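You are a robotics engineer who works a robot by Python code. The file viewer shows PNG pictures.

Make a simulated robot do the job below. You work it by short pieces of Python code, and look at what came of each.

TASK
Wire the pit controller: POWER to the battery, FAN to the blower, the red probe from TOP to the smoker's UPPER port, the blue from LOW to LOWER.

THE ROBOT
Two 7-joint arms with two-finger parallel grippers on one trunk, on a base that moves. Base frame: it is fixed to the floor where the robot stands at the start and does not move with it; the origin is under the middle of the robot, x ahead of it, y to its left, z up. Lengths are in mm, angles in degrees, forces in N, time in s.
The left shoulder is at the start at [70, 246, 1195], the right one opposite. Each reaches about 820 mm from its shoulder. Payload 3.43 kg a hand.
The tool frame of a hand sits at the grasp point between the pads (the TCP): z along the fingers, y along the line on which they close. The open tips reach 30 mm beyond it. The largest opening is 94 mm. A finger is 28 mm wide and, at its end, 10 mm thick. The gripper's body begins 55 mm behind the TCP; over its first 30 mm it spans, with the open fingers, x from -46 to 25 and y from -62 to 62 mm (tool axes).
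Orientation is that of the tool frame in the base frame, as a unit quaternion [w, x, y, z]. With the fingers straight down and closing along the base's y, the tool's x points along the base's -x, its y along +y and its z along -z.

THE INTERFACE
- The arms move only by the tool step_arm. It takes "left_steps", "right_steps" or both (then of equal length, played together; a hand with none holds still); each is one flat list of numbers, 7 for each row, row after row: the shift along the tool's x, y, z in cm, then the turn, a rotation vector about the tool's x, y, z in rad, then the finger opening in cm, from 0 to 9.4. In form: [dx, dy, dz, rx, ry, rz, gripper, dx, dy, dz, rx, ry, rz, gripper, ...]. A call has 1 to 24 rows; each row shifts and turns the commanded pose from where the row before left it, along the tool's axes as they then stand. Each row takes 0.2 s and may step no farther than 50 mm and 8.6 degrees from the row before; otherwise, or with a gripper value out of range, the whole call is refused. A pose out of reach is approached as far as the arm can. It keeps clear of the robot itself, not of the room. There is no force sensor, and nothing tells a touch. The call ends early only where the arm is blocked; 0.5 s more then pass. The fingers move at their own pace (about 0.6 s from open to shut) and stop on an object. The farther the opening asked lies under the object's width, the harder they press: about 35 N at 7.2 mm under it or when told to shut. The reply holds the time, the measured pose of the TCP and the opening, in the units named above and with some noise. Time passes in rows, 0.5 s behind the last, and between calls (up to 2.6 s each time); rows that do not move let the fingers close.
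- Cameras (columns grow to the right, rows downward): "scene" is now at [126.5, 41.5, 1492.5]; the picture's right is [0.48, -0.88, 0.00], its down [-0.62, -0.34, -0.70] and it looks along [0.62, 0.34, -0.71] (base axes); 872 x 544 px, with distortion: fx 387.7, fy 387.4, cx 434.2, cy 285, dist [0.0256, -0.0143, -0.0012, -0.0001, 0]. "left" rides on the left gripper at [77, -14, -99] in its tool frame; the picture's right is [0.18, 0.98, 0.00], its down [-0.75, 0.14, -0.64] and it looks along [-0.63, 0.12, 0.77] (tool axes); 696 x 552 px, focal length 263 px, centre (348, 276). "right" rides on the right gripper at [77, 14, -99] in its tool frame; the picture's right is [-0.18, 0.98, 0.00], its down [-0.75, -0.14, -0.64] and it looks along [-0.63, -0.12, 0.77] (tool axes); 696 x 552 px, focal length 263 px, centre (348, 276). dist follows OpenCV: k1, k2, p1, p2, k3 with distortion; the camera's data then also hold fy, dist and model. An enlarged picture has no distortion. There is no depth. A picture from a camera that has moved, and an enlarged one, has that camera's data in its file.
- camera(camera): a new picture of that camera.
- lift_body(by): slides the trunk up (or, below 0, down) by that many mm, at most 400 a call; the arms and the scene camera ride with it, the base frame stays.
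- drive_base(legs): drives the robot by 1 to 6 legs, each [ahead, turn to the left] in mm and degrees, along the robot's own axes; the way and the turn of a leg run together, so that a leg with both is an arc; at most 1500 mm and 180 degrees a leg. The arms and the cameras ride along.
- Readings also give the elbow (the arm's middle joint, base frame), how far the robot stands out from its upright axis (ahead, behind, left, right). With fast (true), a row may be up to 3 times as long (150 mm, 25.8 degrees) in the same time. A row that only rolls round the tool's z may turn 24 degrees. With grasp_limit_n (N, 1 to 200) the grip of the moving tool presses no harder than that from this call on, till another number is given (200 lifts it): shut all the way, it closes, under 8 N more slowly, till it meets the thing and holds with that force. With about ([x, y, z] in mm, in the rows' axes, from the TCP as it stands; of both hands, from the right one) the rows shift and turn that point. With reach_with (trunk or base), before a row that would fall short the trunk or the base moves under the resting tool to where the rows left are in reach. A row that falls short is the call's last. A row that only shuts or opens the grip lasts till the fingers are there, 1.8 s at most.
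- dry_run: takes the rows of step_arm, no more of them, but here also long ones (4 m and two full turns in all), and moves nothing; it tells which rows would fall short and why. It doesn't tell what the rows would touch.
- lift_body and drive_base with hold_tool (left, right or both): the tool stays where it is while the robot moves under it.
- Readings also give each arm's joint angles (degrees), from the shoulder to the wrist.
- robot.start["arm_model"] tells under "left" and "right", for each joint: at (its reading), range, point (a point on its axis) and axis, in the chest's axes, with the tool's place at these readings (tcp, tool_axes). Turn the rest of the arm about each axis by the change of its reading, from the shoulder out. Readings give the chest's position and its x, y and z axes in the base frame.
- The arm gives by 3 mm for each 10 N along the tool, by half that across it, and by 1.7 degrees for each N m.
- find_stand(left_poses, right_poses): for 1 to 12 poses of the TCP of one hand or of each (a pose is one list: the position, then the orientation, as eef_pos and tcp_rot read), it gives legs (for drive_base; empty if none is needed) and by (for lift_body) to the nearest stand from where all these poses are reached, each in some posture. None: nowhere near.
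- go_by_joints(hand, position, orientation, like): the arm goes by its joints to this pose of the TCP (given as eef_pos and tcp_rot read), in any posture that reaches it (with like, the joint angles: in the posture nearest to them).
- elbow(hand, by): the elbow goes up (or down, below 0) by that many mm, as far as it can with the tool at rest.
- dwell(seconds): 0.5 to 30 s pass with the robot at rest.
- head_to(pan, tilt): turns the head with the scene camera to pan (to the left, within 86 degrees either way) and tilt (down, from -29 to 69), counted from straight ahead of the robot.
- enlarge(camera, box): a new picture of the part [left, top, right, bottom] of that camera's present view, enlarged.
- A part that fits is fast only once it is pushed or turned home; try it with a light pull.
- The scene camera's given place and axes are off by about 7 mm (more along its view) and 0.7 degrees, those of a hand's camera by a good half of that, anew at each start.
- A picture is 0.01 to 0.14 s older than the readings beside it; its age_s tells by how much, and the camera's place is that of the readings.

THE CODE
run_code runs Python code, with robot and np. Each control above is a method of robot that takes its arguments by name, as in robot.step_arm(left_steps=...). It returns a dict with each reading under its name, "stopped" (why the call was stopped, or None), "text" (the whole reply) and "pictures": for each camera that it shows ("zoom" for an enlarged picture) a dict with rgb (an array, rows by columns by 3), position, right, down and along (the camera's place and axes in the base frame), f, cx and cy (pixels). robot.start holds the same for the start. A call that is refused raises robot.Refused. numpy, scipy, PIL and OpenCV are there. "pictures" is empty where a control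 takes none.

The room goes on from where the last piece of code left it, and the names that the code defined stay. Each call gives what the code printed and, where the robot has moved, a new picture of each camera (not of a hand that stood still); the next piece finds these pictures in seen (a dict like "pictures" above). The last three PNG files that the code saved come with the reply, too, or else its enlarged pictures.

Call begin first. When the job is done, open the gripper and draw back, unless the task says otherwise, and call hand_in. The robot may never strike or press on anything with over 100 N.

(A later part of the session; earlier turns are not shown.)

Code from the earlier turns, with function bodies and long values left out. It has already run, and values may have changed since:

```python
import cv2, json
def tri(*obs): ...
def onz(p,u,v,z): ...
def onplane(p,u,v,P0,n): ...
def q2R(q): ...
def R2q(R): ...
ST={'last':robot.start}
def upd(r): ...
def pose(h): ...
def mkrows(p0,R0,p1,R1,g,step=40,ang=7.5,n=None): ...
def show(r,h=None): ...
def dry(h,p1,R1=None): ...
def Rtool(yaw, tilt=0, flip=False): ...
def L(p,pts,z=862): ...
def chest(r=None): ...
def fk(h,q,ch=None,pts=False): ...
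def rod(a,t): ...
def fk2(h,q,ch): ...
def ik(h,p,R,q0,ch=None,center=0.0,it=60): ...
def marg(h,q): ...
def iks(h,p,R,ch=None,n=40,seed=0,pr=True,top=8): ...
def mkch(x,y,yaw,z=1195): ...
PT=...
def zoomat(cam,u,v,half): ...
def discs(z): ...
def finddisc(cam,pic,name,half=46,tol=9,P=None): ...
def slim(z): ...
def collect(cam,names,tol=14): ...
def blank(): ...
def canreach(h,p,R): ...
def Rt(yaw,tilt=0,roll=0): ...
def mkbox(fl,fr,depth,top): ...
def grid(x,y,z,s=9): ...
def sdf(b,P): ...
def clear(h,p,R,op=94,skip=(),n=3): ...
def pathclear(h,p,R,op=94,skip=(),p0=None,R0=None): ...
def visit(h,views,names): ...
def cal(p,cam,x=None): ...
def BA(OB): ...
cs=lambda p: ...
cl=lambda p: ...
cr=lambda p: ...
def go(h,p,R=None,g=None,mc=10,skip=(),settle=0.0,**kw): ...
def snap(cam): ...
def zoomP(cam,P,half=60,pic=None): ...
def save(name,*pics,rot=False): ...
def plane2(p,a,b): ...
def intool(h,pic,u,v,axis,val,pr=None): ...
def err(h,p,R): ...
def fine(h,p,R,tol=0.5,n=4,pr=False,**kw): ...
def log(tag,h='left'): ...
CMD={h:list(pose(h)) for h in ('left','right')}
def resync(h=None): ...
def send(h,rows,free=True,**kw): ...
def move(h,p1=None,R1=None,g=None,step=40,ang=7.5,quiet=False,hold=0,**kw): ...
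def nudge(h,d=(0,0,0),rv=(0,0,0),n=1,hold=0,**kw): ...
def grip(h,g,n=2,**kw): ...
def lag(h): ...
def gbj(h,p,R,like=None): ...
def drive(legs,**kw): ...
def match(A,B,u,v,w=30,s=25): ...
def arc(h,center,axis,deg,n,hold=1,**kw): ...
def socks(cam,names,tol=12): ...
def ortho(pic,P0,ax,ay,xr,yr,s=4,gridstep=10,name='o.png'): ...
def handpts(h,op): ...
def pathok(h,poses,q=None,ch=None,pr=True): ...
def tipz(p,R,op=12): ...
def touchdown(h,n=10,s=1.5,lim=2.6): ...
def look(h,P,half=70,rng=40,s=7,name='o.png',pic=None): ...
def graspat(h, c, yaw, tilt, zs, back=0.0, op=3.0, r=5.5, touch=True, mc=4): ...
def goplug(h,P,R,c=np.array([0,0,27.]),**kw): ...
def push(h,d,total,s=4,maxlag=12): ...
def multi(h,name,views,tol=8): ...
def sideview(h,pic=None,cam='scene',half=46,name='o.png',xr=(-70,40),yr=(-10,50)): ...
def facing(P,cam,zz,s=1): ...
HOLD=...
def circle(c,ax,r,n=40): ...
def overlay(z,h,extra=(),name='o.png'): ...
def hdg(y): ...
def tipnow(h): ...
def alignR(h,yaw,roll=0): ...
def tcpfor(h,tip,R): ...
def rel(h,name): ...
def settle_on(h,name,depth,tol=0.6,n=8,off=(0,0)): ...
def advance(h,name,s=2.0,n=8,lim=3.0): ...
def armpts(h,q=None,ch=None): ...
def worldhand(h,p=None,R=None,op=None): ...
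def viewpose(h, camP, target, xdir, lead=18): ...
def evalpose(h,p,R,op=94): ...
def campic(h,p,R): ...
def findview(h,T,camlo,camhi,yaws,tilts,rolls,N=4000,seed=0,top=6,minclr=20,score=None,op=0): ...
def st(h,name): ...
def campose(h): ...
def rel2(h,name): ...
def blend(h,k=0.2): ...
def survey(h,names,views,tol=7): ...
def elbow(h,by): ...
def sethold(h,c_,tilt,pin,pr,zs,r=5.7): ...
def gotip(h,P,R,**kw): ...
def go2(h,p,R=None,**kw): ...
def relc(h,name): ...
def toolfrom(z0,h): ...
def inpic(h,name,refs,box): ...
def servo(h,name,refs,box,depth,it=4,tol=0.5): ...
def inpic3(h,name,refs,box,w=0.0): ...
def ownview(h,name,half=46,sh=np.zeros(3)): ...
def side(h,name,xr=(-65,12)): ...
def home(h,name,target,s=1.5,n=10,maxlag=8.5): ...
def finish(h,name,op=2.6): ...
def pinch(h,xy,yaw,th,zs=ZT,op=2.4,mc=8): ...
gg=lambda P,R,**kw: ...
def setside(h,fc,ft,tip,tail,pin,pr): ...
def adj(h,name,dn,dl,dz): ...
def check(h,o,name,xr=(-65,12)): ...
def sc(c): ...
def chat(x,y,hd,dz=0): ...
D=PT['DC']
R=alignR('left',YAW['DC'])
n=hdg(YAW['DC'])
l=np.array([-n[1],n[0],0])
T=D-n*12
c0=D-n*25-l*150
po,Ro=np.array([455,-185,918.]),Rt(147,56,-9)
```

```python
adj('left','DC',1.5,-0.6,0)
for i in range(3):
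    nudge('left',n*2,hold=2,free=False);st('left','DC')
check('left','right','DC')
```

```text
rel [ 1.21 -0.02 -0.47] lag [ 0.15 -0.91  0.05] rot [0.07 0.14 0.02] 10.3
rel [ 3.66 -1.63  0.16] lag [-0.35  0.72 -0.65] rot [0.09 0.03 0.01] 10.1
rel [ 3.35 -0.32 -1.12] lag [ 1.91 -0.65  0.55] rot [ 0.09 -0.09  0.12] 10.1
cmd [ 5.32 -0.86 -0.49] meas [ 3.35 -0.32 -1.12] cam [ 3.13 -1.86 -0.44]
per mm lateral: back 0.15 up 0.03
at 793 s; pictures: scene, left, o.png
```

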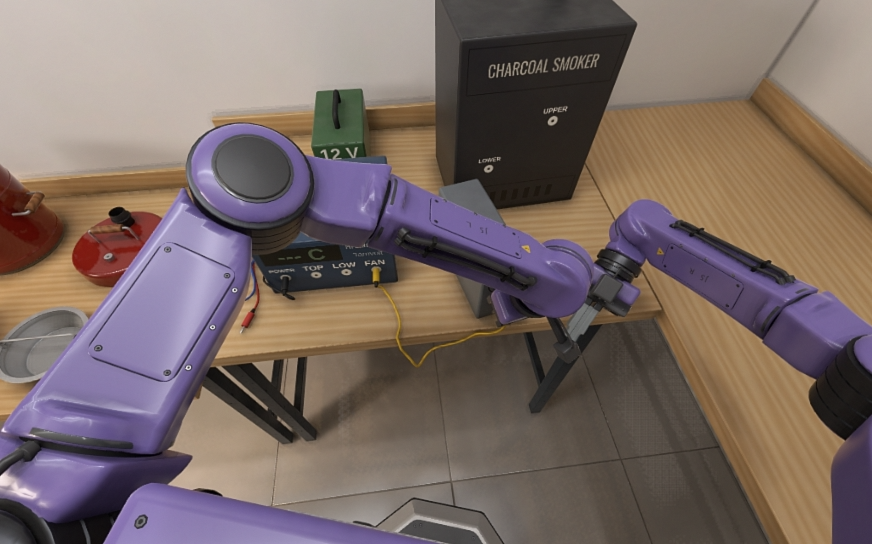

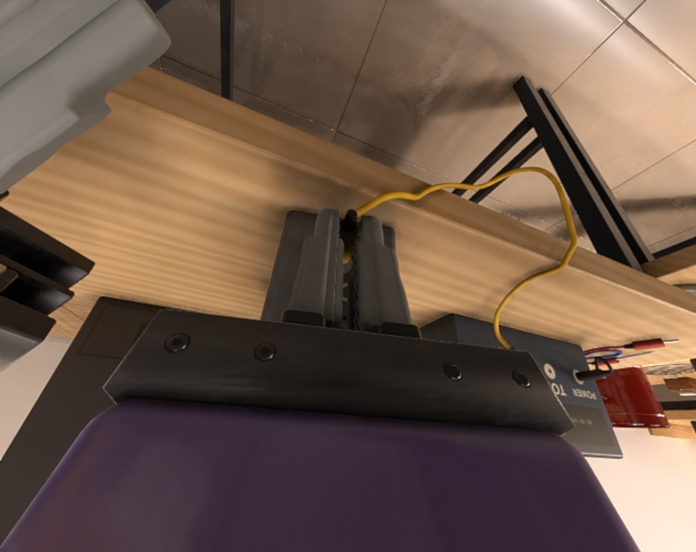

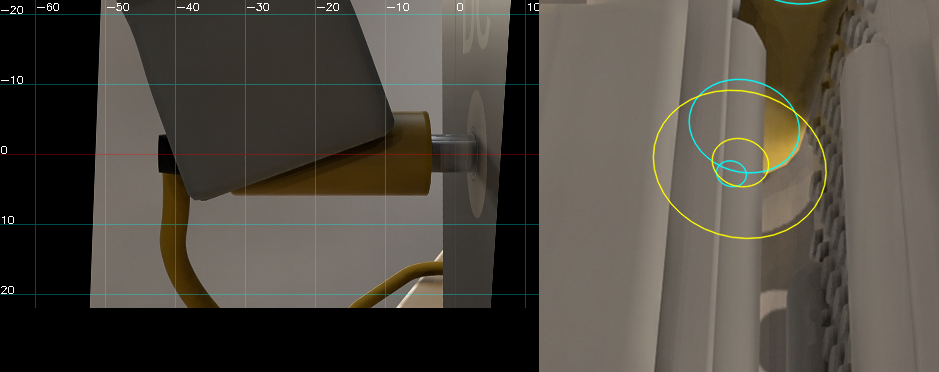

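```python
import glob,os
fs=sorted(glob.glob('*right*.png'),key=os.path.getmtime)[-8:];print(fs)
pr_=snap('right');print(pr_['position'])
z=zoomat('right',130,235,46);save('s.png',z,pr_)
print(ST['last']['right_eef_pos'] if 'right_eef_pos' in ST['last'] else [k for k in ST['last']])
```

```text
[]
[ 550.73 -261.29  905.71]
[454.2, -185.8, 917.1]
at 793 s; pictures: s.png
```

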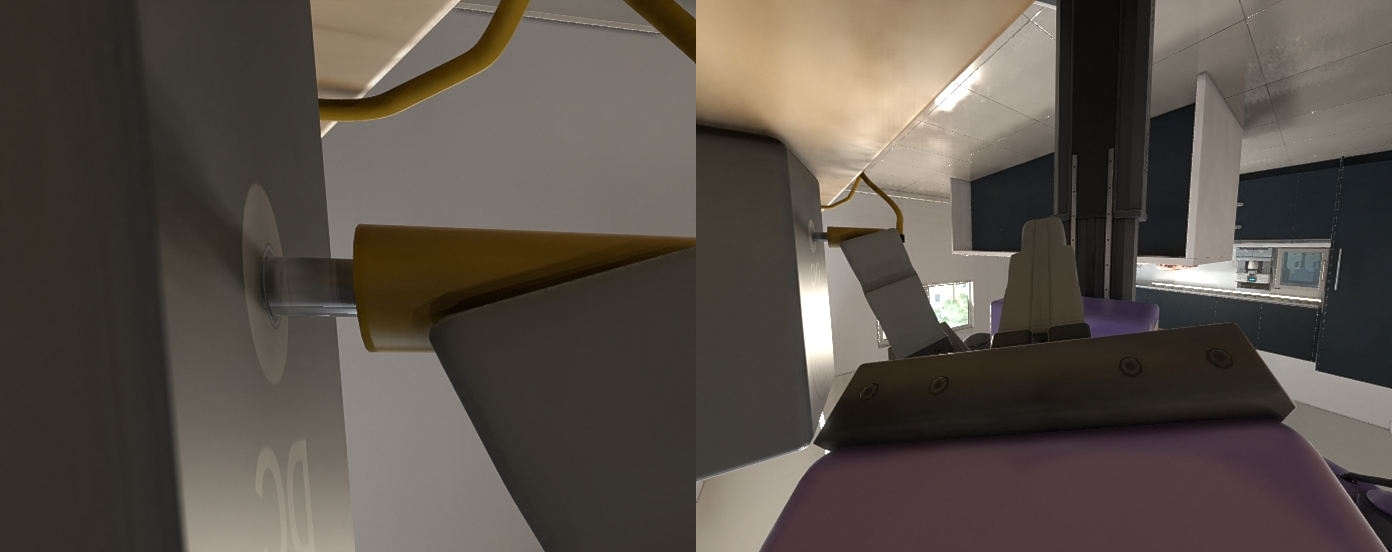

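```python
home('left','DC',10.0,n=7,maxlag=8)
z2=zoomat('right',130,235,46);save('s.png',z,z2)
```

```text
rel [ 4.44 -0.31 -0.74] lag [ 2.3  -0.79  0.15] rot [ 0.31 -0.05  0.16] 10.1
rel [ 5.05 -1.1  -1.  ] lag [3.15 0.08 0.35] rot [ 0.22 -0.18  0.14] 10.0
rel [ 5.26 -1.21 -1.03] lag [4.43 0.05 0.35] rot [ 0.31 -0.18  0.29] 10.0
rel [ 6.24  0.36 -0.84] lag [ 4.8  -1.35 -0.05] rot [ 0.28 -0.53  0.15] 10.0
rel [ 7.36 -0.99 -0.34] lag [ 5.19 -0.01 -0.55] rot [ 0.28 -0.53  0.15] 10.0
rel [10.54  0.17 -0.01] lag [ 3.6  -1.25 -0.75] rot [ 0.35 -0.29  0.17] 10.0
rel [11.03  0.2  -0.08] lag [ 4.56 -1.27 -0.75] rot [ 0.37 -0.4   0.17] 10.0
at 798 s; pictures: scene, left, s.png
```

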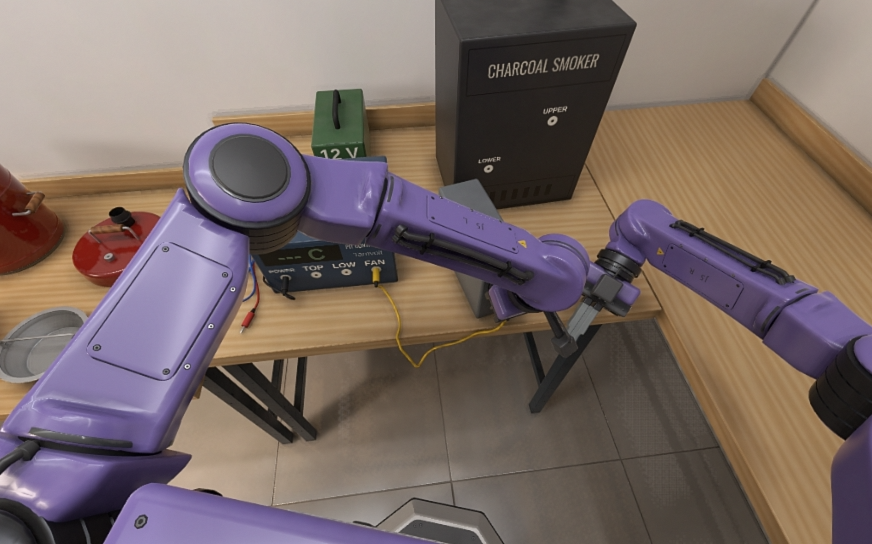

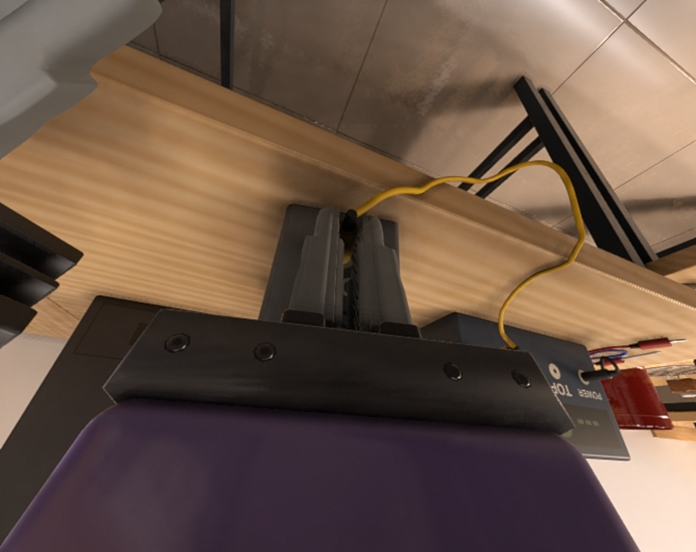

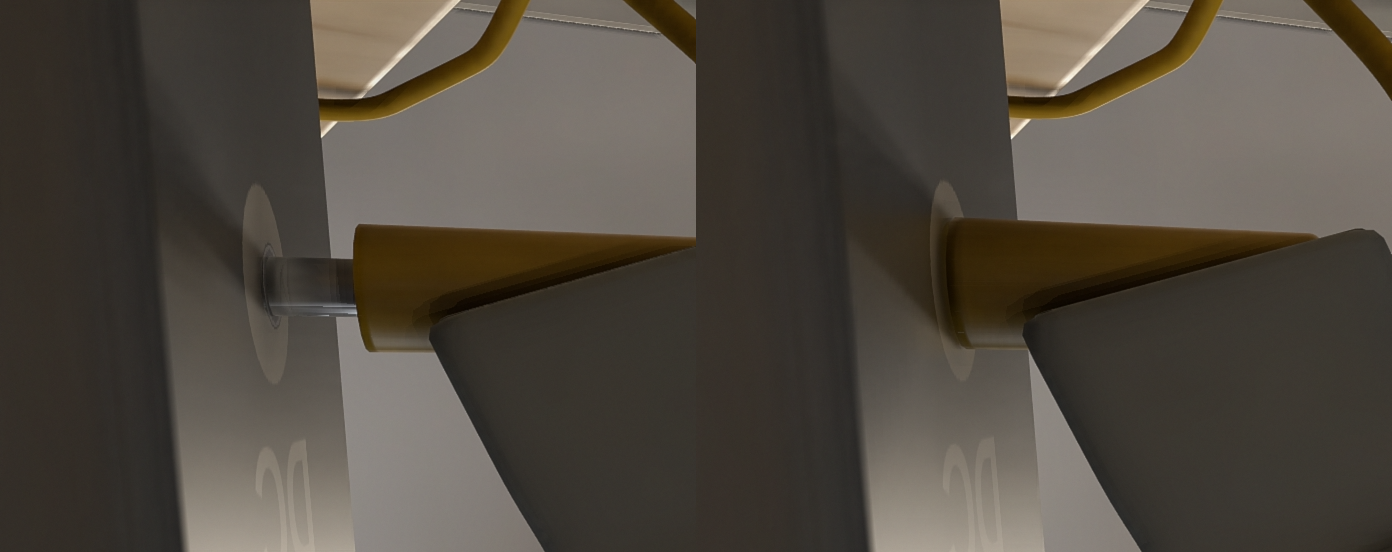

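```python
nudge('left',n*1.5,hold=3,free=False);st('left','DC')
z3=zoomat('right',130,235,46)
lg=(CMD['left'][0]-pose('left')[0])@n
nudge('left',-n*(lg+1.5),n=4,hold=3,free=False);st('left','DC')
z4=zoomat('right',130,235,46)
cr_=lambda z:dict(rgb=cv2.resize(np.clip(255*(z['rgb'][150:410,190:400]/255.)**0.6,0,255).astype(np.uint8),None,fx=2,fy=2,interpolation=cv2.INTER_CUBIC))
save('s.png',cr_(z2),cr_(z3),cr_(z4))
```

```text
rel [10.99 -0.89 -0.34] lag [ 6.05 -0.1  -0.55] rot [ 0.28 -0.53  0.15] 10.0
rel [11.07 -0.99 -0.22] lag [-1.15 -0.01 -0.05] rot [0.01 0.36 0.13] 10.4
at 800 s; pictures: scene, s.png
```

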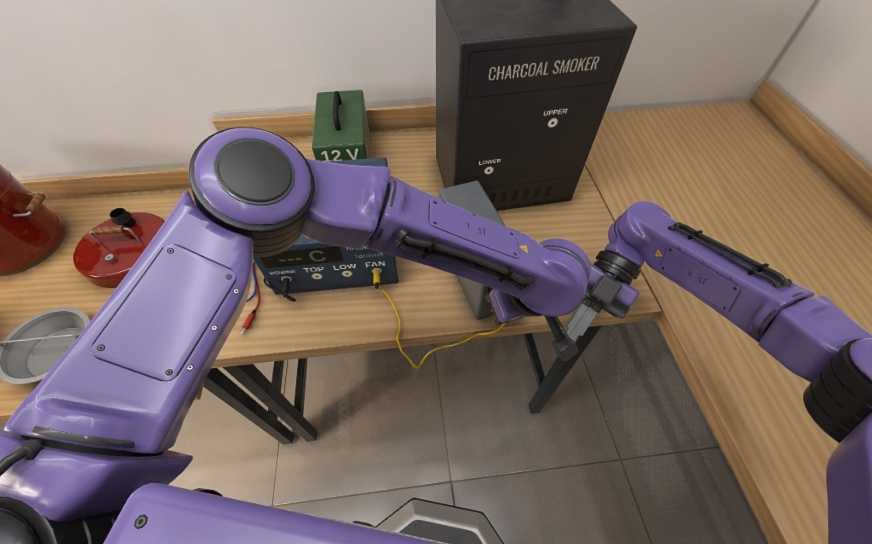

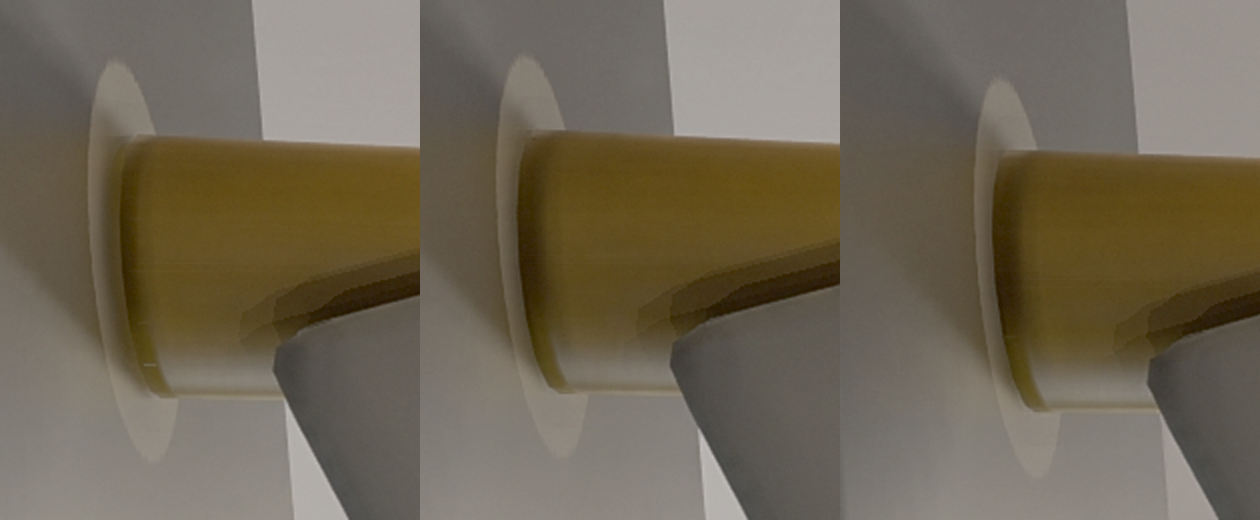

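```python
nudge('left',n*6.0,n=4,hold=2,free=False);st('left','DC')
nudge('left',-n*4.5,n=3,hold=2,free=False);st('left','DC')
grip('left',2.6,2)
R=CMD['left'][1];nudge('left',-R[:,2]*18-n*3,n=4,hold=1)
nudge('left',-R[:,2]*40-n*15,n=4,hold=2)
z5=zoomat('right',140,235,46);save('s.png',z5)
```

```text
rel [11.06 -0.84 -0.35] lag [ 4.5  -0.1  -0.45] rot [ 0.15 -0.44  0.13] 10.3
rel [10.98 -0.91 -0.38] lag [ 0.13 -0.04 -0.35] rot [ 0.13 -0.33  0.13] 10.3
opening 26.3
at 806 s; pictures: scene, left, s.png
```

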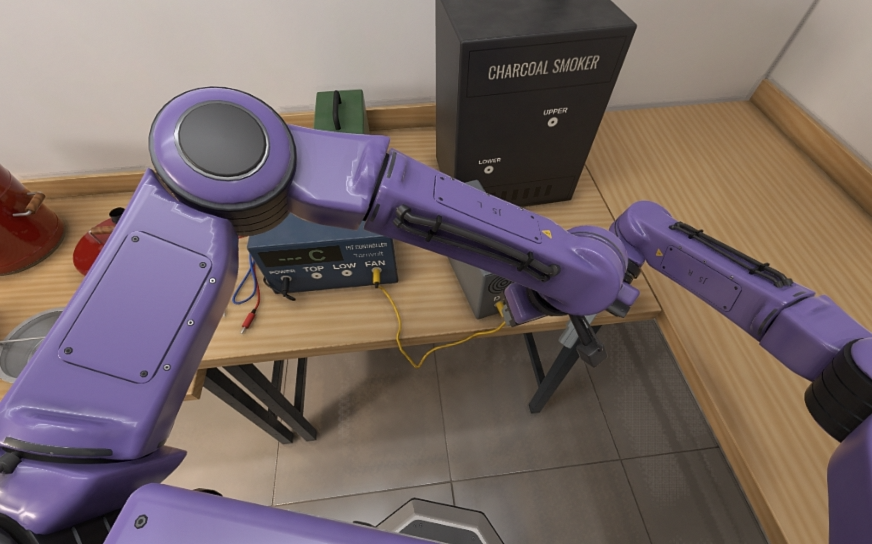

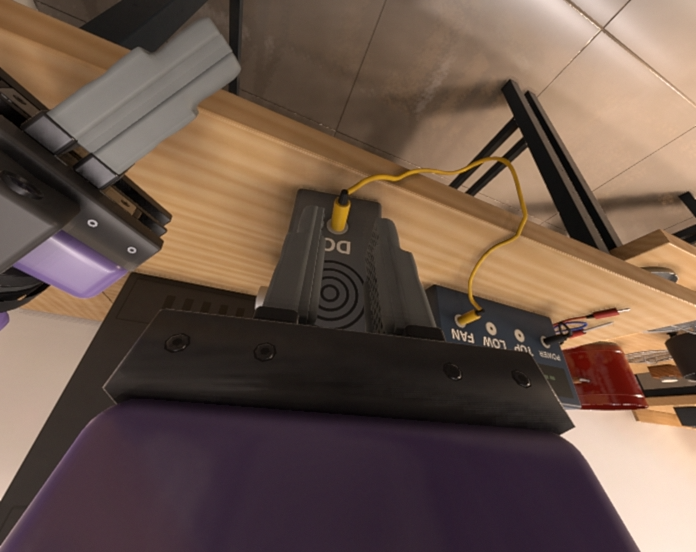

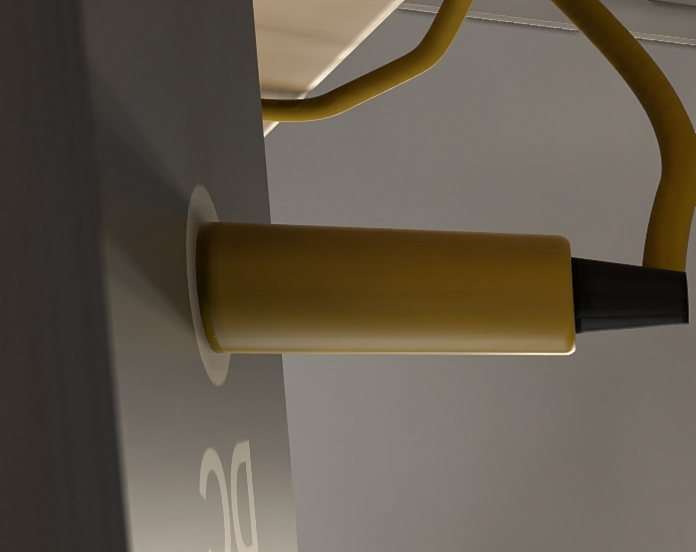

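```python
go2('right',pose('right')[0]+[0,-70,90],step=30)
go2('right',[430,-290,1100],Rt(100,25),step=35)
go('left',[470,60,1060],Rt(0,17),g=0)
n=hdg(6.15);l=np.array([-n[1],n[0],0]);T=PT['FAN']-n*2
def sc(c):
    d=c-T; return np.linalg.norm(d)+4*abs(d@n+18)
res=findview('left',T,T+[-40,-160,20],T+[0,160,200],(-130,105),(-20,60),(-30,30),N=9000,top=8,score=sc,minclr=20)
```

```text
right [ 453.7 -256.8 1006.6] z [-0.646, 0.528, -0.551] y [-0.541, -0.826, -0.158] open 0.0 J [89.0, 42.0, 78.0, 67.0, 18.0, -145.0, -75.0] elb [250.0, -411.0, 1180.0]
right [ 428.4 -290.1 1100.4] z [-0.07, 0.415, -0.907] y [-0.985, -0.175, -0.004] open 0.0 J [108.0, 69.0, 82.0, 103.0, -22.0, -110.0, -38.0] elb [129.0, -478.0, 1224.0]
left [ 468.    61.9 1060.4] z [0.295, -0.002, -0.956] y [0.002, 1.0, -0.002] open 0.0 J [120.0, 36.0, 70.0, 122.0, -60.0, -92.0, 121.0] elb [379.0, 390.0, 1313.0]
143 [557.  94. 915.] [-113.  -10.    6.] clr 20 link 78 (370, 107) cam [ 555.  158. 1024.] [85.0, 35.0, 81.0, 99.0, -77.0, -101.0, -5.0]
181 [545.  69. 971.] [-73. -13. -25.] clr 20 link 95 (529, 135) cam [ 563.  130. 1080.] [90.0, 21.0, 80.0, 68.0, -23.0, -125.0, 25.0]
185 [498. 122. 998.] [-115.   24.  -18.] clr 20 link 113 (589, 83) cam [ 550.  220. 1058.] [86.0, 48.0, 90.0, 97.0, -29.0, -107.0, -20.0]
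190 [ 542.  147. 1001.] [97. 40.  4.] clr 20 link 102 (284, 99) cam [ 572.   27. 1027.] [131.0, -13.0, 16.0, 85.0, -5.0, -93.0, 171.0]
191 [510. 144. 997.] [-123.   25.   15.] clr 40 link 122 (436, 53) cam [ 547.  253. 1048.] [85.0, 66.0, 91.0, 115.0, -54.0, -75.0, -51.0]
192 [541. 105. 975.] [-106.   24.   17.] clr 25 link 105 (394, 46) cam [ 542.  219. 1028.] [85.0, 59.0, 87.0, 114.0, -74.0, -65.0, -28.0]
193 [ 546.  153. 1008.] [93. 29. 11.] clr 20 link 130 (273, 116) cam [ 576.   40. 1054.] [128.0, 6.0, 29.0, 86.0, -14.0, -98.0, 171.0]
195 [559.  63. 975.] [-80. -13. -14.] clr 21 link 109 (464, 93) cam [ 563.  118. 1089.] [92.0, 20.0, 81.0, 73.0, -35.0, -123.0, 22.0]
at 812 s; pictures: scene, right, left
```

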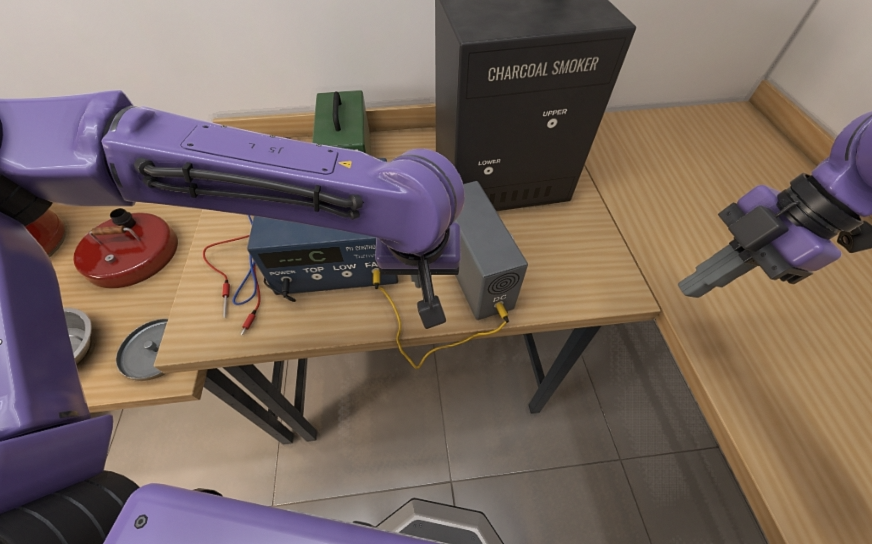

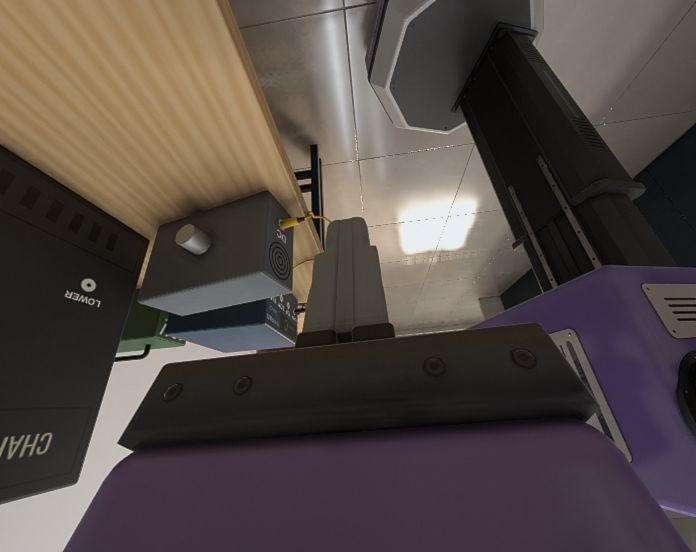

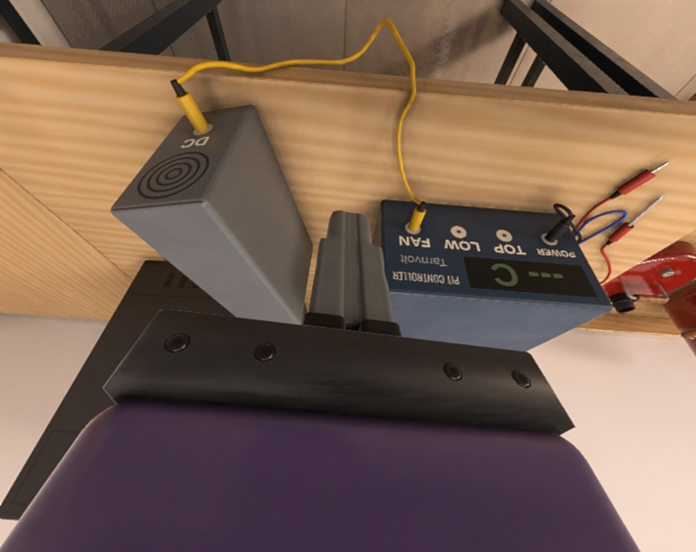

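```python
Rv=Rt(-113,-10,6);pv=np.array([557,94,930.])
go('left',[530,95,1060],Rt(-55,5))
go('left',pv+[0,0,110],Rv);go('left',pv,Rv,settle=0.8,step=25)
za=zoomP('left',PT['FAN']-n*8,46)
go('left',pv+[0,0,40],Rv)
go('left',pv+l*164.6+[0,0,40],Rv);go('left',pv+l*164.6+[0,0,5],Rv,settle=0.8)
zb=zoomP('left',PT['POWER']-n*8,46)
gam=lambda z,g=0.6:dict(rgb=np.clip(255*(z['rgb']/255.)**g,0,255).astype(np.uint8))
save('s.png',gam(za),gam(zb))
```

```text
left [ 530.    94.8 1060.2] z [0.052, -0.068, -0.996] y [0.82, 0.573, 0.004] open 0.0 J [106.0, 42.0, 80.0, 105.0, -49.0, -100.0, 48.0] elb [388.0, 416.0, 1257.0]
left [ 557.8   93.2 1039. ] z [0.163, 0.121, -0.979] y [0.914, -0.391, 0.104] open 0.0 J [100.0, 36.0, 84.0, 100.0, -56.0, -113.0, -1.0] elb [406.0, 385.0, 1231.0]
left [557.   93.5 929.2] z [0.163, 0.121, -0.979] y [0.914, -0.391, 0.104] open 0.0 J [87.0, 35.0, 81.0, 99.0, -74.0, -102.0, -5.0] elb [411.0, 382.0, 1176.0]
left [557.6  93.9 969. ] z [0.163, 0.121, -0.979] y [0.914, -0.391, 0.104] open 0.0 J [89.0, 36.0, 84.0, 100.0, -68.0, -108.0, -3.0] elb [409.0, 386.0, 1190.0]
Traceback (most recent call last):
  File "code143", line 6, in <module>
    go('left',pv+l*164.6+[0,0,40],Rv);go('left',pv+l*164.6+[0,0,5],Rv,settle=0.8)
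    ~~^^^^^^^^^^^^^^^^^^^^^^^^^^^^^^^
  File "code29", line 5, in go
    if c[0]<mc: raise Exception(f'too near {c}')
                ^^^^^^^^^^^^^^^^^^^^^^^^^^^^^^^^
Exception: too near (9.2, 'finger', 'ctl')
at 820 s; pictures: scene, left, 1202_zoom.png
```

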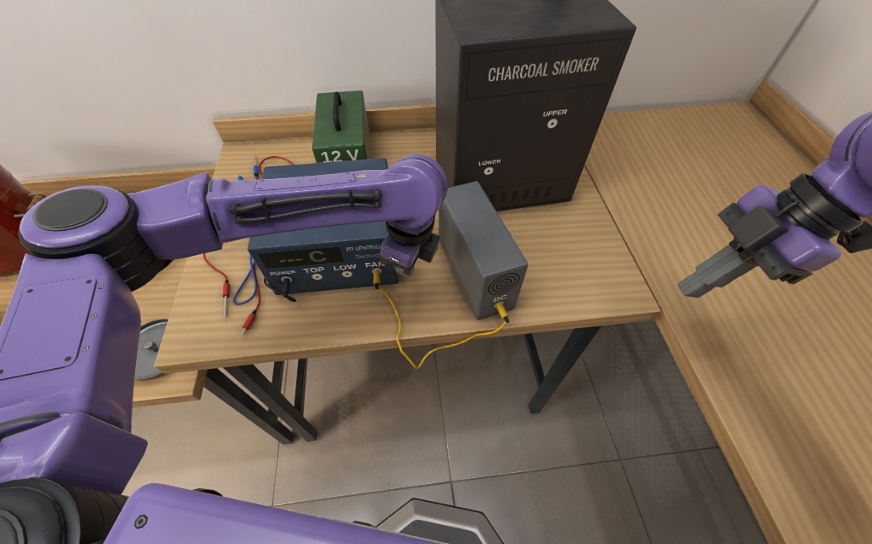

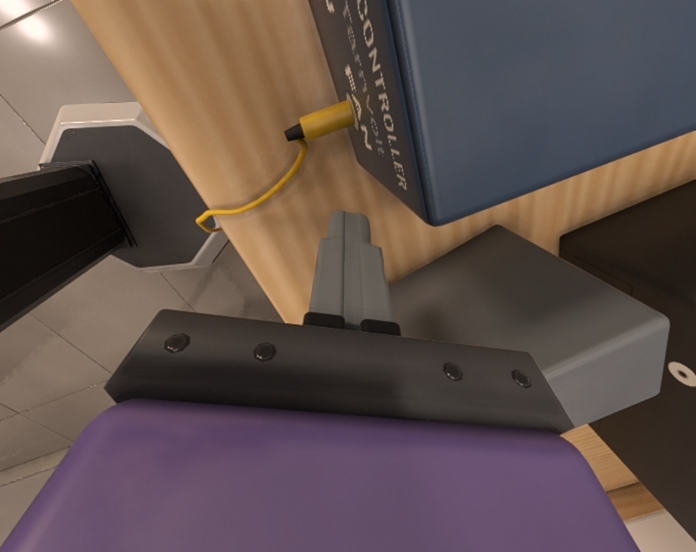

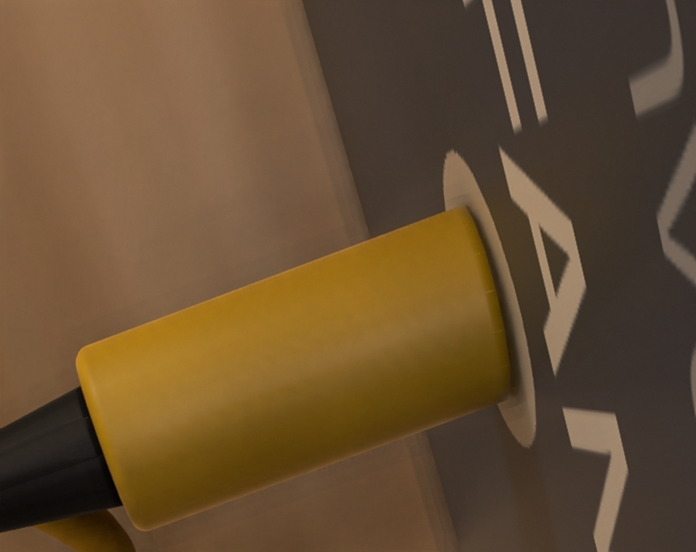

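```python
go('left',pv+l*164.6-n*6+[0,0,40],Rv,mc=8,step=25);go('left',pv+l*164.6-n*6+[0,0,10],Rv,settle=0.8,mc=8)
zb=zoomP('left',PT['POWER']-n*8,46)
gam=lambda z,g=0.6:dict(rgb=np.clip(255*(z['rgb']/255.)**g,0,255).astype(np.uint8))
save('s.png',gam(zb))
```

```text
left [533.7 256.9 969.3] z [0.163, 0.121, -0.979] y [0.914, -0.391, 0.104] open 0.0 J [92.0, 67.0, 82.0, 119.0, -72.0, -104.0, -18.0] elb [317.0, 513.0, 1193.0]
Traceback (most recent call last):
  File "code144", line 1, in <module>
    go('left',pv+l*164.6-n*6+[0,0,40],Rv,mc=8,step=25);go('left',pv+l*164.6-n*6+[0,0,10],Rv,settle=0.8,mc=8)
                                                       ~~^^^^^^^^^^^^^^^^^^^^^^^^^^^^^^^^^^^^^^^^^^^^^^^^^^^
  File "code29", line 5, in go
    if c[0]<mc: raise Exception(f'too near {c}')
                ^^^^^^^^^^^^^^^^^^^^^^^^^^^^^^^^
Exception: too near (-1.6, 'body', 'ctl')
at 822 s; pictures: scene, left
```

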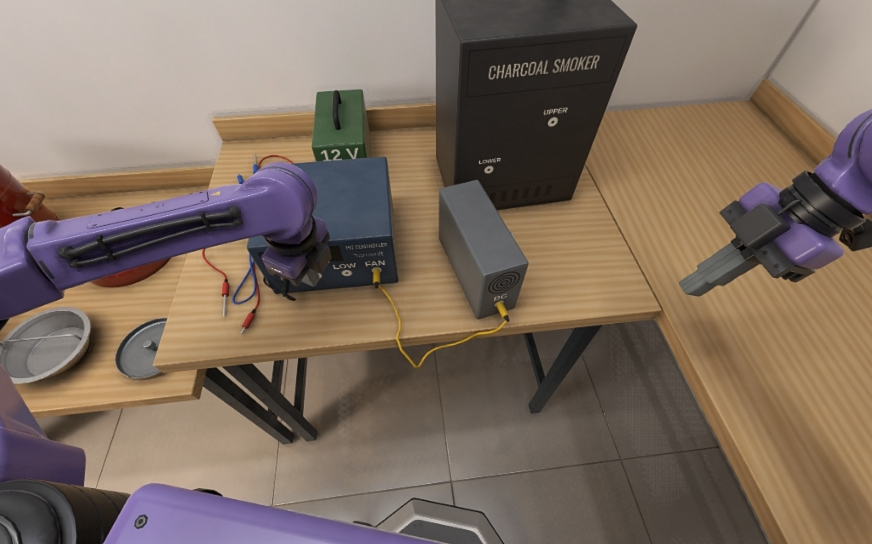

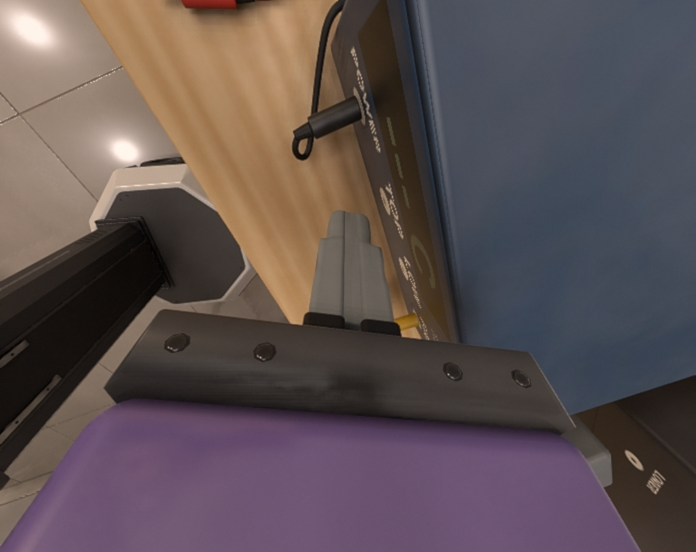

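```python
zb=zoomP('left',PT['POWER']-n*8,46)
gam=lambda z,g=0.6:dict(rgb=np.clip(255*(z['rgb']/255.)**g,0,255).astype(np.uint8))
save('s.png',dict(rgb=cv2.resize(gam(zb)['rgb'][130:430,250:600],None,fx=2.5,fy=2.5,interpolation=cv2.INTER_CUBIC)))
```

```text
at 822 s; pictures: s.png
```

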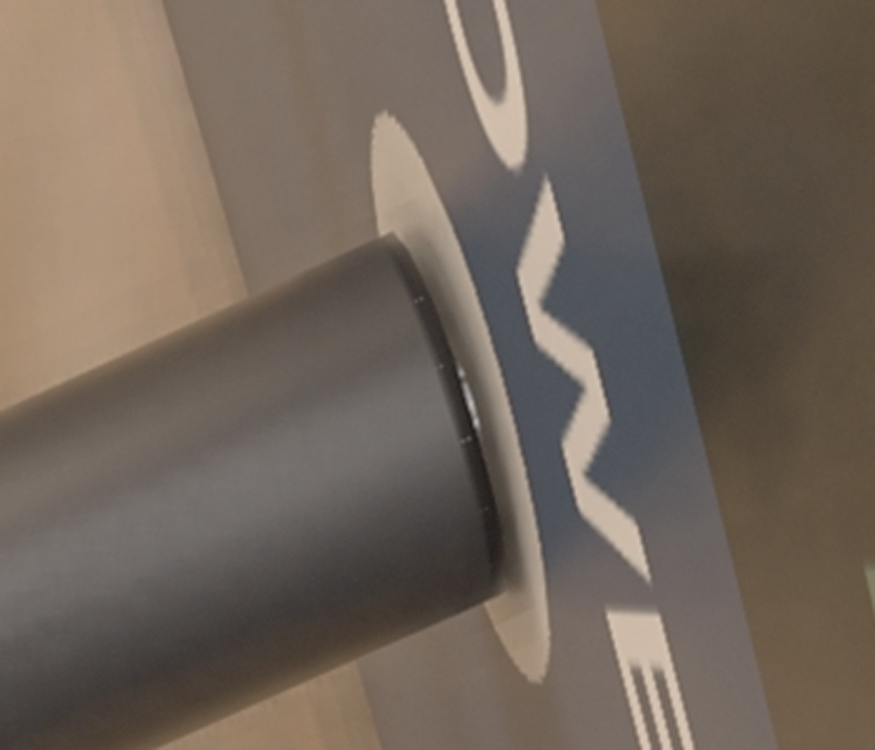

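```python
go('left',pose('left')[0]+[-10,0,130],mc=8,step=25)
print(ST['last']['text'][-900:])
nO=hdg(7.35);T=PT['OUT']-nO*2
def sc(c):
    d=c-T; return np.linalg.norm(d)+4*abs(d@nO+22)
res=findview('left',T,T+[-45,-160,20],T+[0,160,260],(-130,105),(-20,60),(-40,40),N=9000,top=8,score=sc,minclr=22)
```

```text
left [ 522.8  257.8 1098.8] z [0.163, 0.121, -0.979] y [0.914, -0.391, 0.104] open 0.0 J [109.0, 67.0, 85.0, 118.0, -46.0, -123.0, -10.0] elb [311.0, 512.0, 1236.0]
clock: 823.3
left_eef_pos: [522.8, 257.8, 1098.8]
left_tcp_rot: [-0.005, 0.828, 0.552, 0.102]
left_opening: 0.0
left_joint angles: [109.2, 67.1, 85.1, 118.4, -46.4, -123.2, -9.7]
left_elbow: [311.1, 512.2, 1236.2]
right_eef_pos: [428.5, -289.9, 1100.6]
right_tcp_rot: [-0.14, 0.748, -0.628, -0.164]
right_opening: 0.0
right_joint angles: [108.4, 69.0, 81.6, 103.3, -22.0, -110.0, -38.6]
right_elbow: [129.9, -479.2, 1230.1]
left joints allow a turn about the tool's z of: [190.0, -190.0]
trunk travel left (down, up): [-775.0, 65.0]
robot x, y, heading: [22.2, 55.2, -9.8]
stands out: [545.0, 272.0, 570.0, 574.0]
chest position: [24.3, 52.2, 1189.5]
chest axes: [[0.9848, -0.1738, -0.0002], [0.1738, 0.9848, 0.0001], [0.0002, -0.0001, 1.0]]
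head pan, tilt: [9.9, 55.1]
235 [ 835.  199. 1050.] [-119.   -1.   32.] clr 30 link 148 (231, 89) cam [ 814.  296. 1128.] [89.0, 25.0, 101.0, 36.0, -74.0, -75.0, -78.0]
258 [ 808.  284. 1048.] [-112.   20.   28.] clr 26 link 146 (327, 127) cam [ 807.  399. 1101.] [89.0, 29.0, 104.0, 21.0, -47.0, -91.0, -92.0]
262 [ 848.  192. 1069.] [-114.   -6.   29.] clr 47 link 154 (223, 98) cam [ 816.  278. 1155.] [93.0, 13.0, 98.0, 19.0, -78.0, -77.0, -75.0]
at 823 s; pictures: scene, left
```

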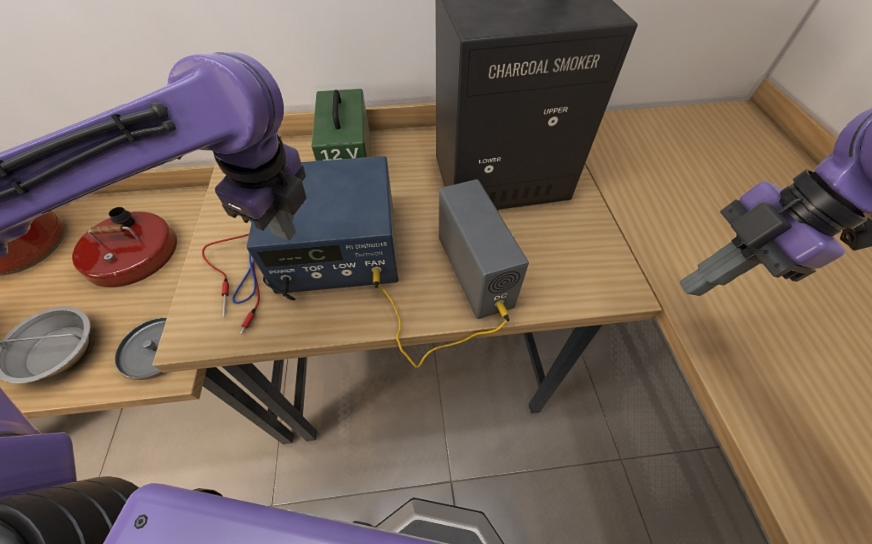

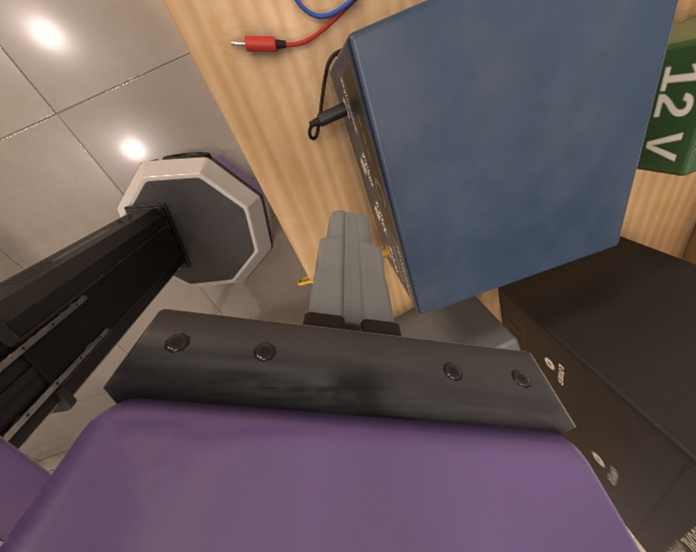

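```python
drive([[0,16.1],[100,0]])
res=findview('left',T,T+[-45,-160,20],T+[0,160,260],(-130,105),(-20,60),(-40,40),N=9000,top=8,score=sc,minclr=22)
```

```text
base [121.6, 64.1, 6.0] None
left [ 545.4  397.4 1098.3] z [0.124, 0.163, -0.979] y [0.987, -0.125, 0.104] open 0.0 J [109.0, 67.0, 85.0, 118.0, -46.0, -123.0, -10.0] elb [271.0, 582.0, 1234.0]
right [ 605.2 -155.5 1099.9] z [-0.182, 0.38, -0.907] y [-0.899, -0.438, -0.004] open 0.0 J [108.0, 69.0, 82.0, 103.0, -22.0, -110.0, -39.0] elb [368.0, -421.0, 1229.0]
235 [ 835.  199. 1050.] [-119.   -1.   32.] clr 30 link 143 (231, 89) cam [ 814.  296. 1128.] [87.0, 15.0, 100.0, 53.0, -79.0, -75.0, -65.0]
242 [ 831.  270. 1057.] [-91.  30.  16.] clr 35 link 152 (326, 91) cam [ 806.  387. 1098.] [90.0, 10.0, 102.0, 21.0, -44.0, -93.0, -65.0]
258 [ 808.  284. 1048.] [-112.   20.   28.] clr 26 link 146 (327, 127) cam [ 807.  399. 1101.] [85.0, 26.0, 104.0, 50.0, -53.0, -84.0, -78.0]
262 [ 848.  192. 1069.] [-114.   -6.   29.] clr 47 link 154 (223, 98) cam [ 816.  278. 1155.] [91.0, 7.0, 97.0, 44.0, -81.0, -80.0, -57.0]
at 827 s; pictures: scene, right, left
```

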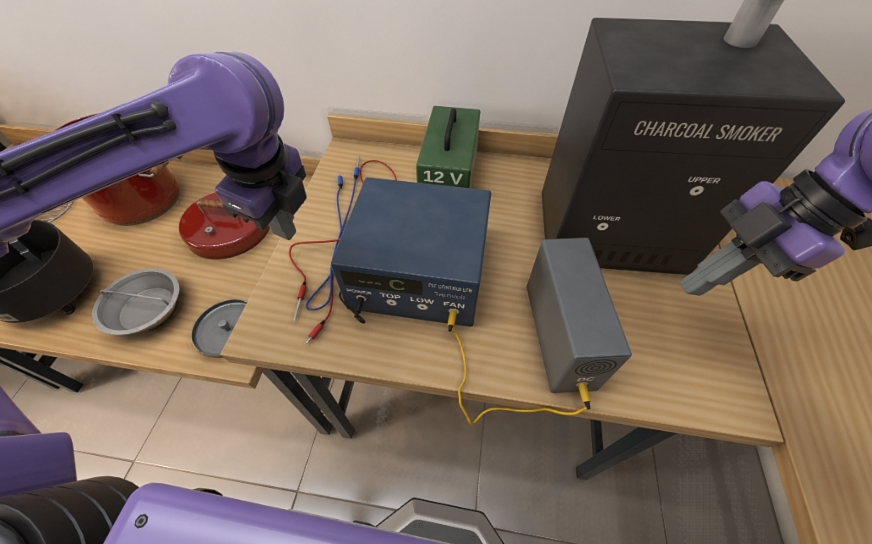

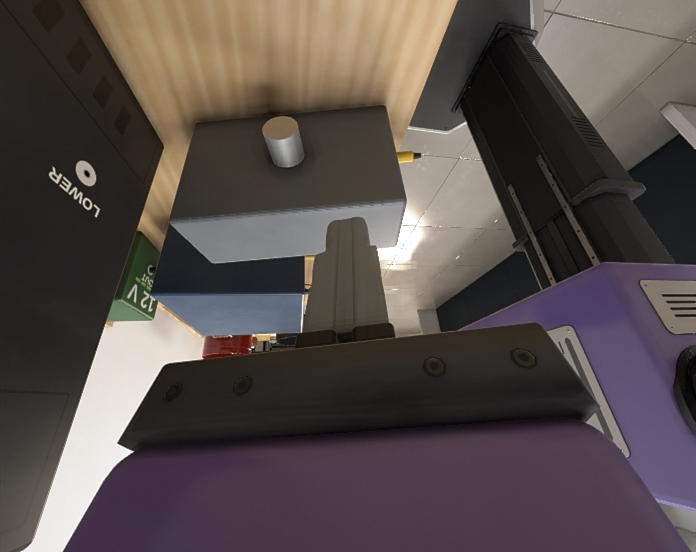

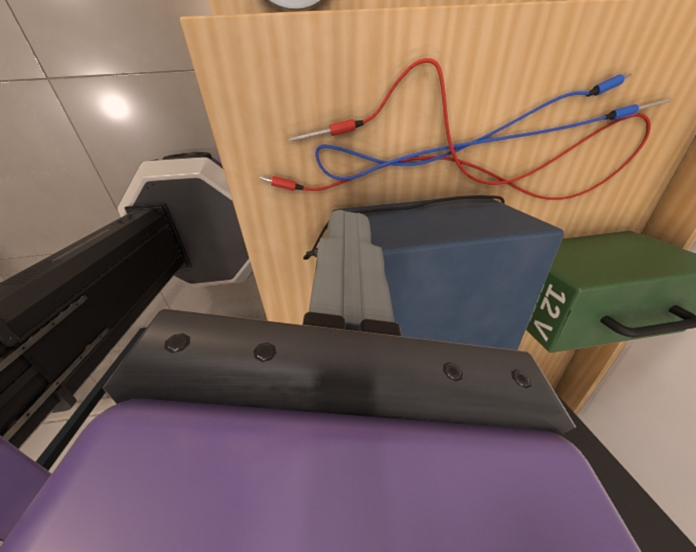

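```python
go('left',[780,260,1110],Rt(-119,-1,32))
go('left',[835,199,1052],Rt(-119,-1,32),settle=0.8,step=25)
zb=zoomP('left',PT['OUT']-nO*8,46)
save('s.png',dict(rgb=cv2.resize(gam(zb,0.5)['rgb'][130:430,200:550],None,fx=2.5,fy=2.5,interpolation=cv2.INTER_CUBIC)))
```

```text
left [ 781.4  262.3 1111. ] z [0.472, -0.239, -0.849] y [0.742, -0.412, 0.529] open 0.0 J [92.0, 33.0, 101.0, 74.0, -72.0, -83.0, -59.0] elb [406.0, 473.0, 1205.0]
left [ 834.5  199.2 1052. ] z [0.474, -0.24, -0.848] y [0.742, -0.409, 0.53] open 0.0 J [89.0, 15.0, 97.0, 53.0, -77.0, -74.0, -66.0] elb [445.0, 393.0, 1189.0]
at 831 s; pictures: scene, left, s.png
```

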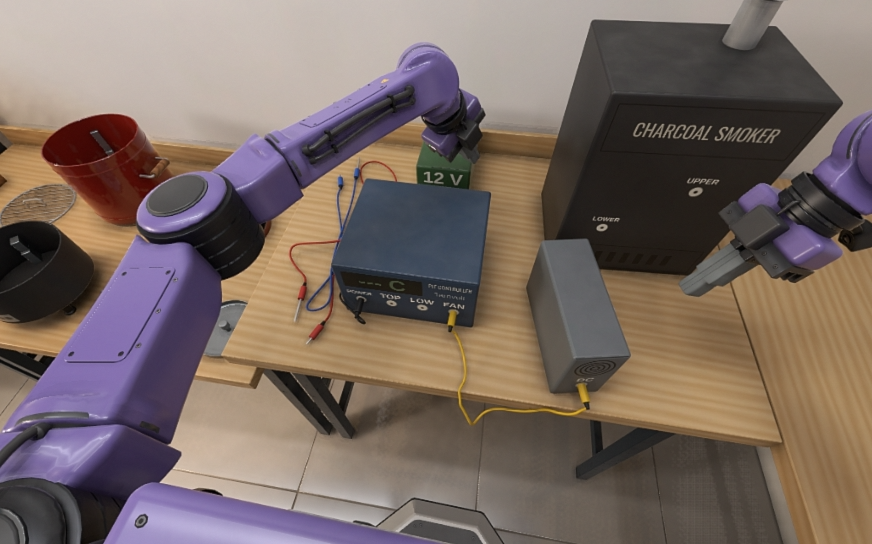

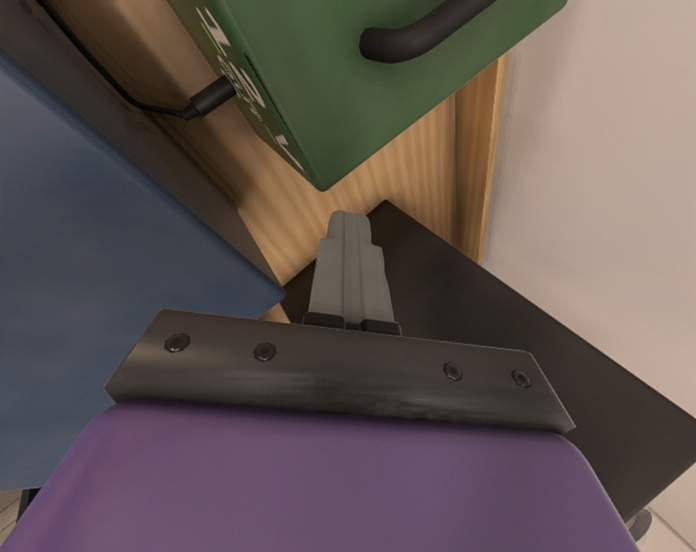

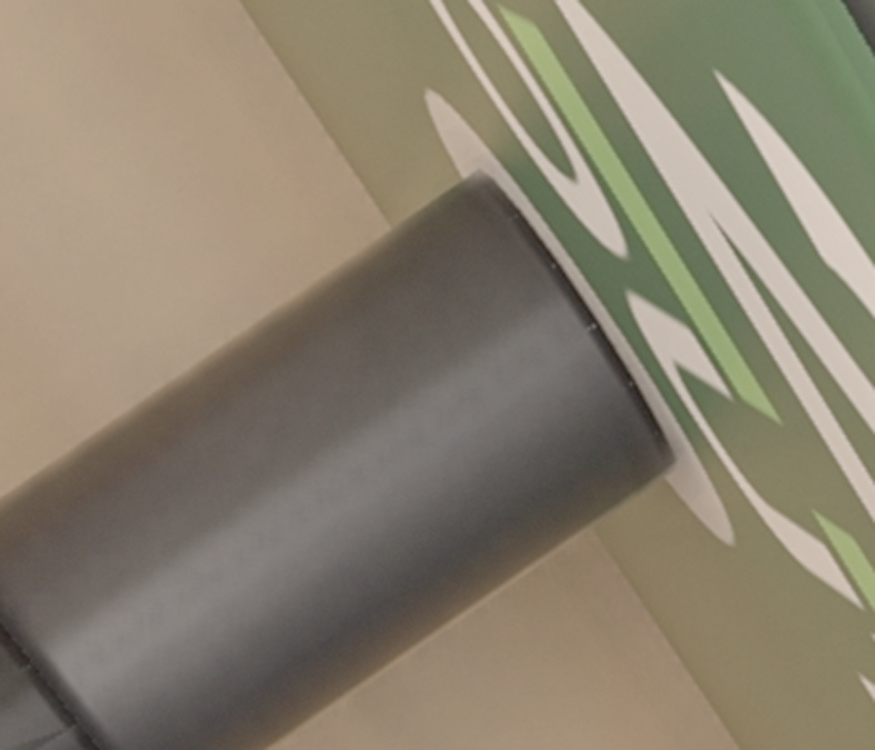

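```python
go('left',[700,280,1120],Rt(-100,5,10))
go('left',[520,315,1060],Rt(-30,8))
n=hdg(6.15);l=np.array([-n[1],n[0],0])
R=Rt(6.15,8);CP=np.array([-14.5,0,23.])
HOLDsave=dict(HOLD['left'])
HOLD['left']=dict(tip=CP,ax=np.array([-1.,0,0]),pin=0,pr=1)
gotip('left',PT['POWER']-n*52-l*1.5+[0,0,60],R)
gotip('left',PT['POWER']-n*48-l*1.5,R,step=15,settle=0.8)
st('left','POWER')
ps=snap('scene');z=zoomP('scene',PT['POWER'],46,ps);zl=zoomP('left',PT['POWER']-n*30,60);save('s.png',gam(z),gam(zl))
```

```text
left [ 698.3  277.3 1119.4] z [0.156, -0.113, -0.981] y [0.97, -0.171, 0.174] open 0.0 J [101.0, 36.0, 93.0, 80.0, -49.0, -108.0, -26.0] elb [397.0, 484.0, 1240.0]
left [ 520.7  314.8 1061.7] z [0.121, -0.074, -0.99] y [0.5, 0.866, -0.003] open 0.0 J [110.0, 66.0, 78.0, 126.0, -52.0, -100.0, 55.0] elb [276.0, 584.0, 1242.0]
left [494.  309.8 990.3] z [0.139, 0.014, -0.99] y [-0.11, 0.994, -0.002] open 0.0 J [106.0, 66.0, 70.0, 133.0, -68.0, -94.0, 96.0] elb [278.0, 582.0, 1226.0]
left [499.1 312.4 929.3] z [0.137, 0.014, -0.99] y [-0.11, 0.994, -0.002] open 0.0 J [100.0, 64.0, 66.0, 130.0, -80.0, -86.0, 94.0] elb [293.0, 577.0, 1207.0]
rel [-48.06  -1.31  -0.97] lag [ 0.05 -0.12  0.78] rot [ 0.08 -0.05 -0.13] 0.0
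at 839 s; pictures: scene, left, s.png
```

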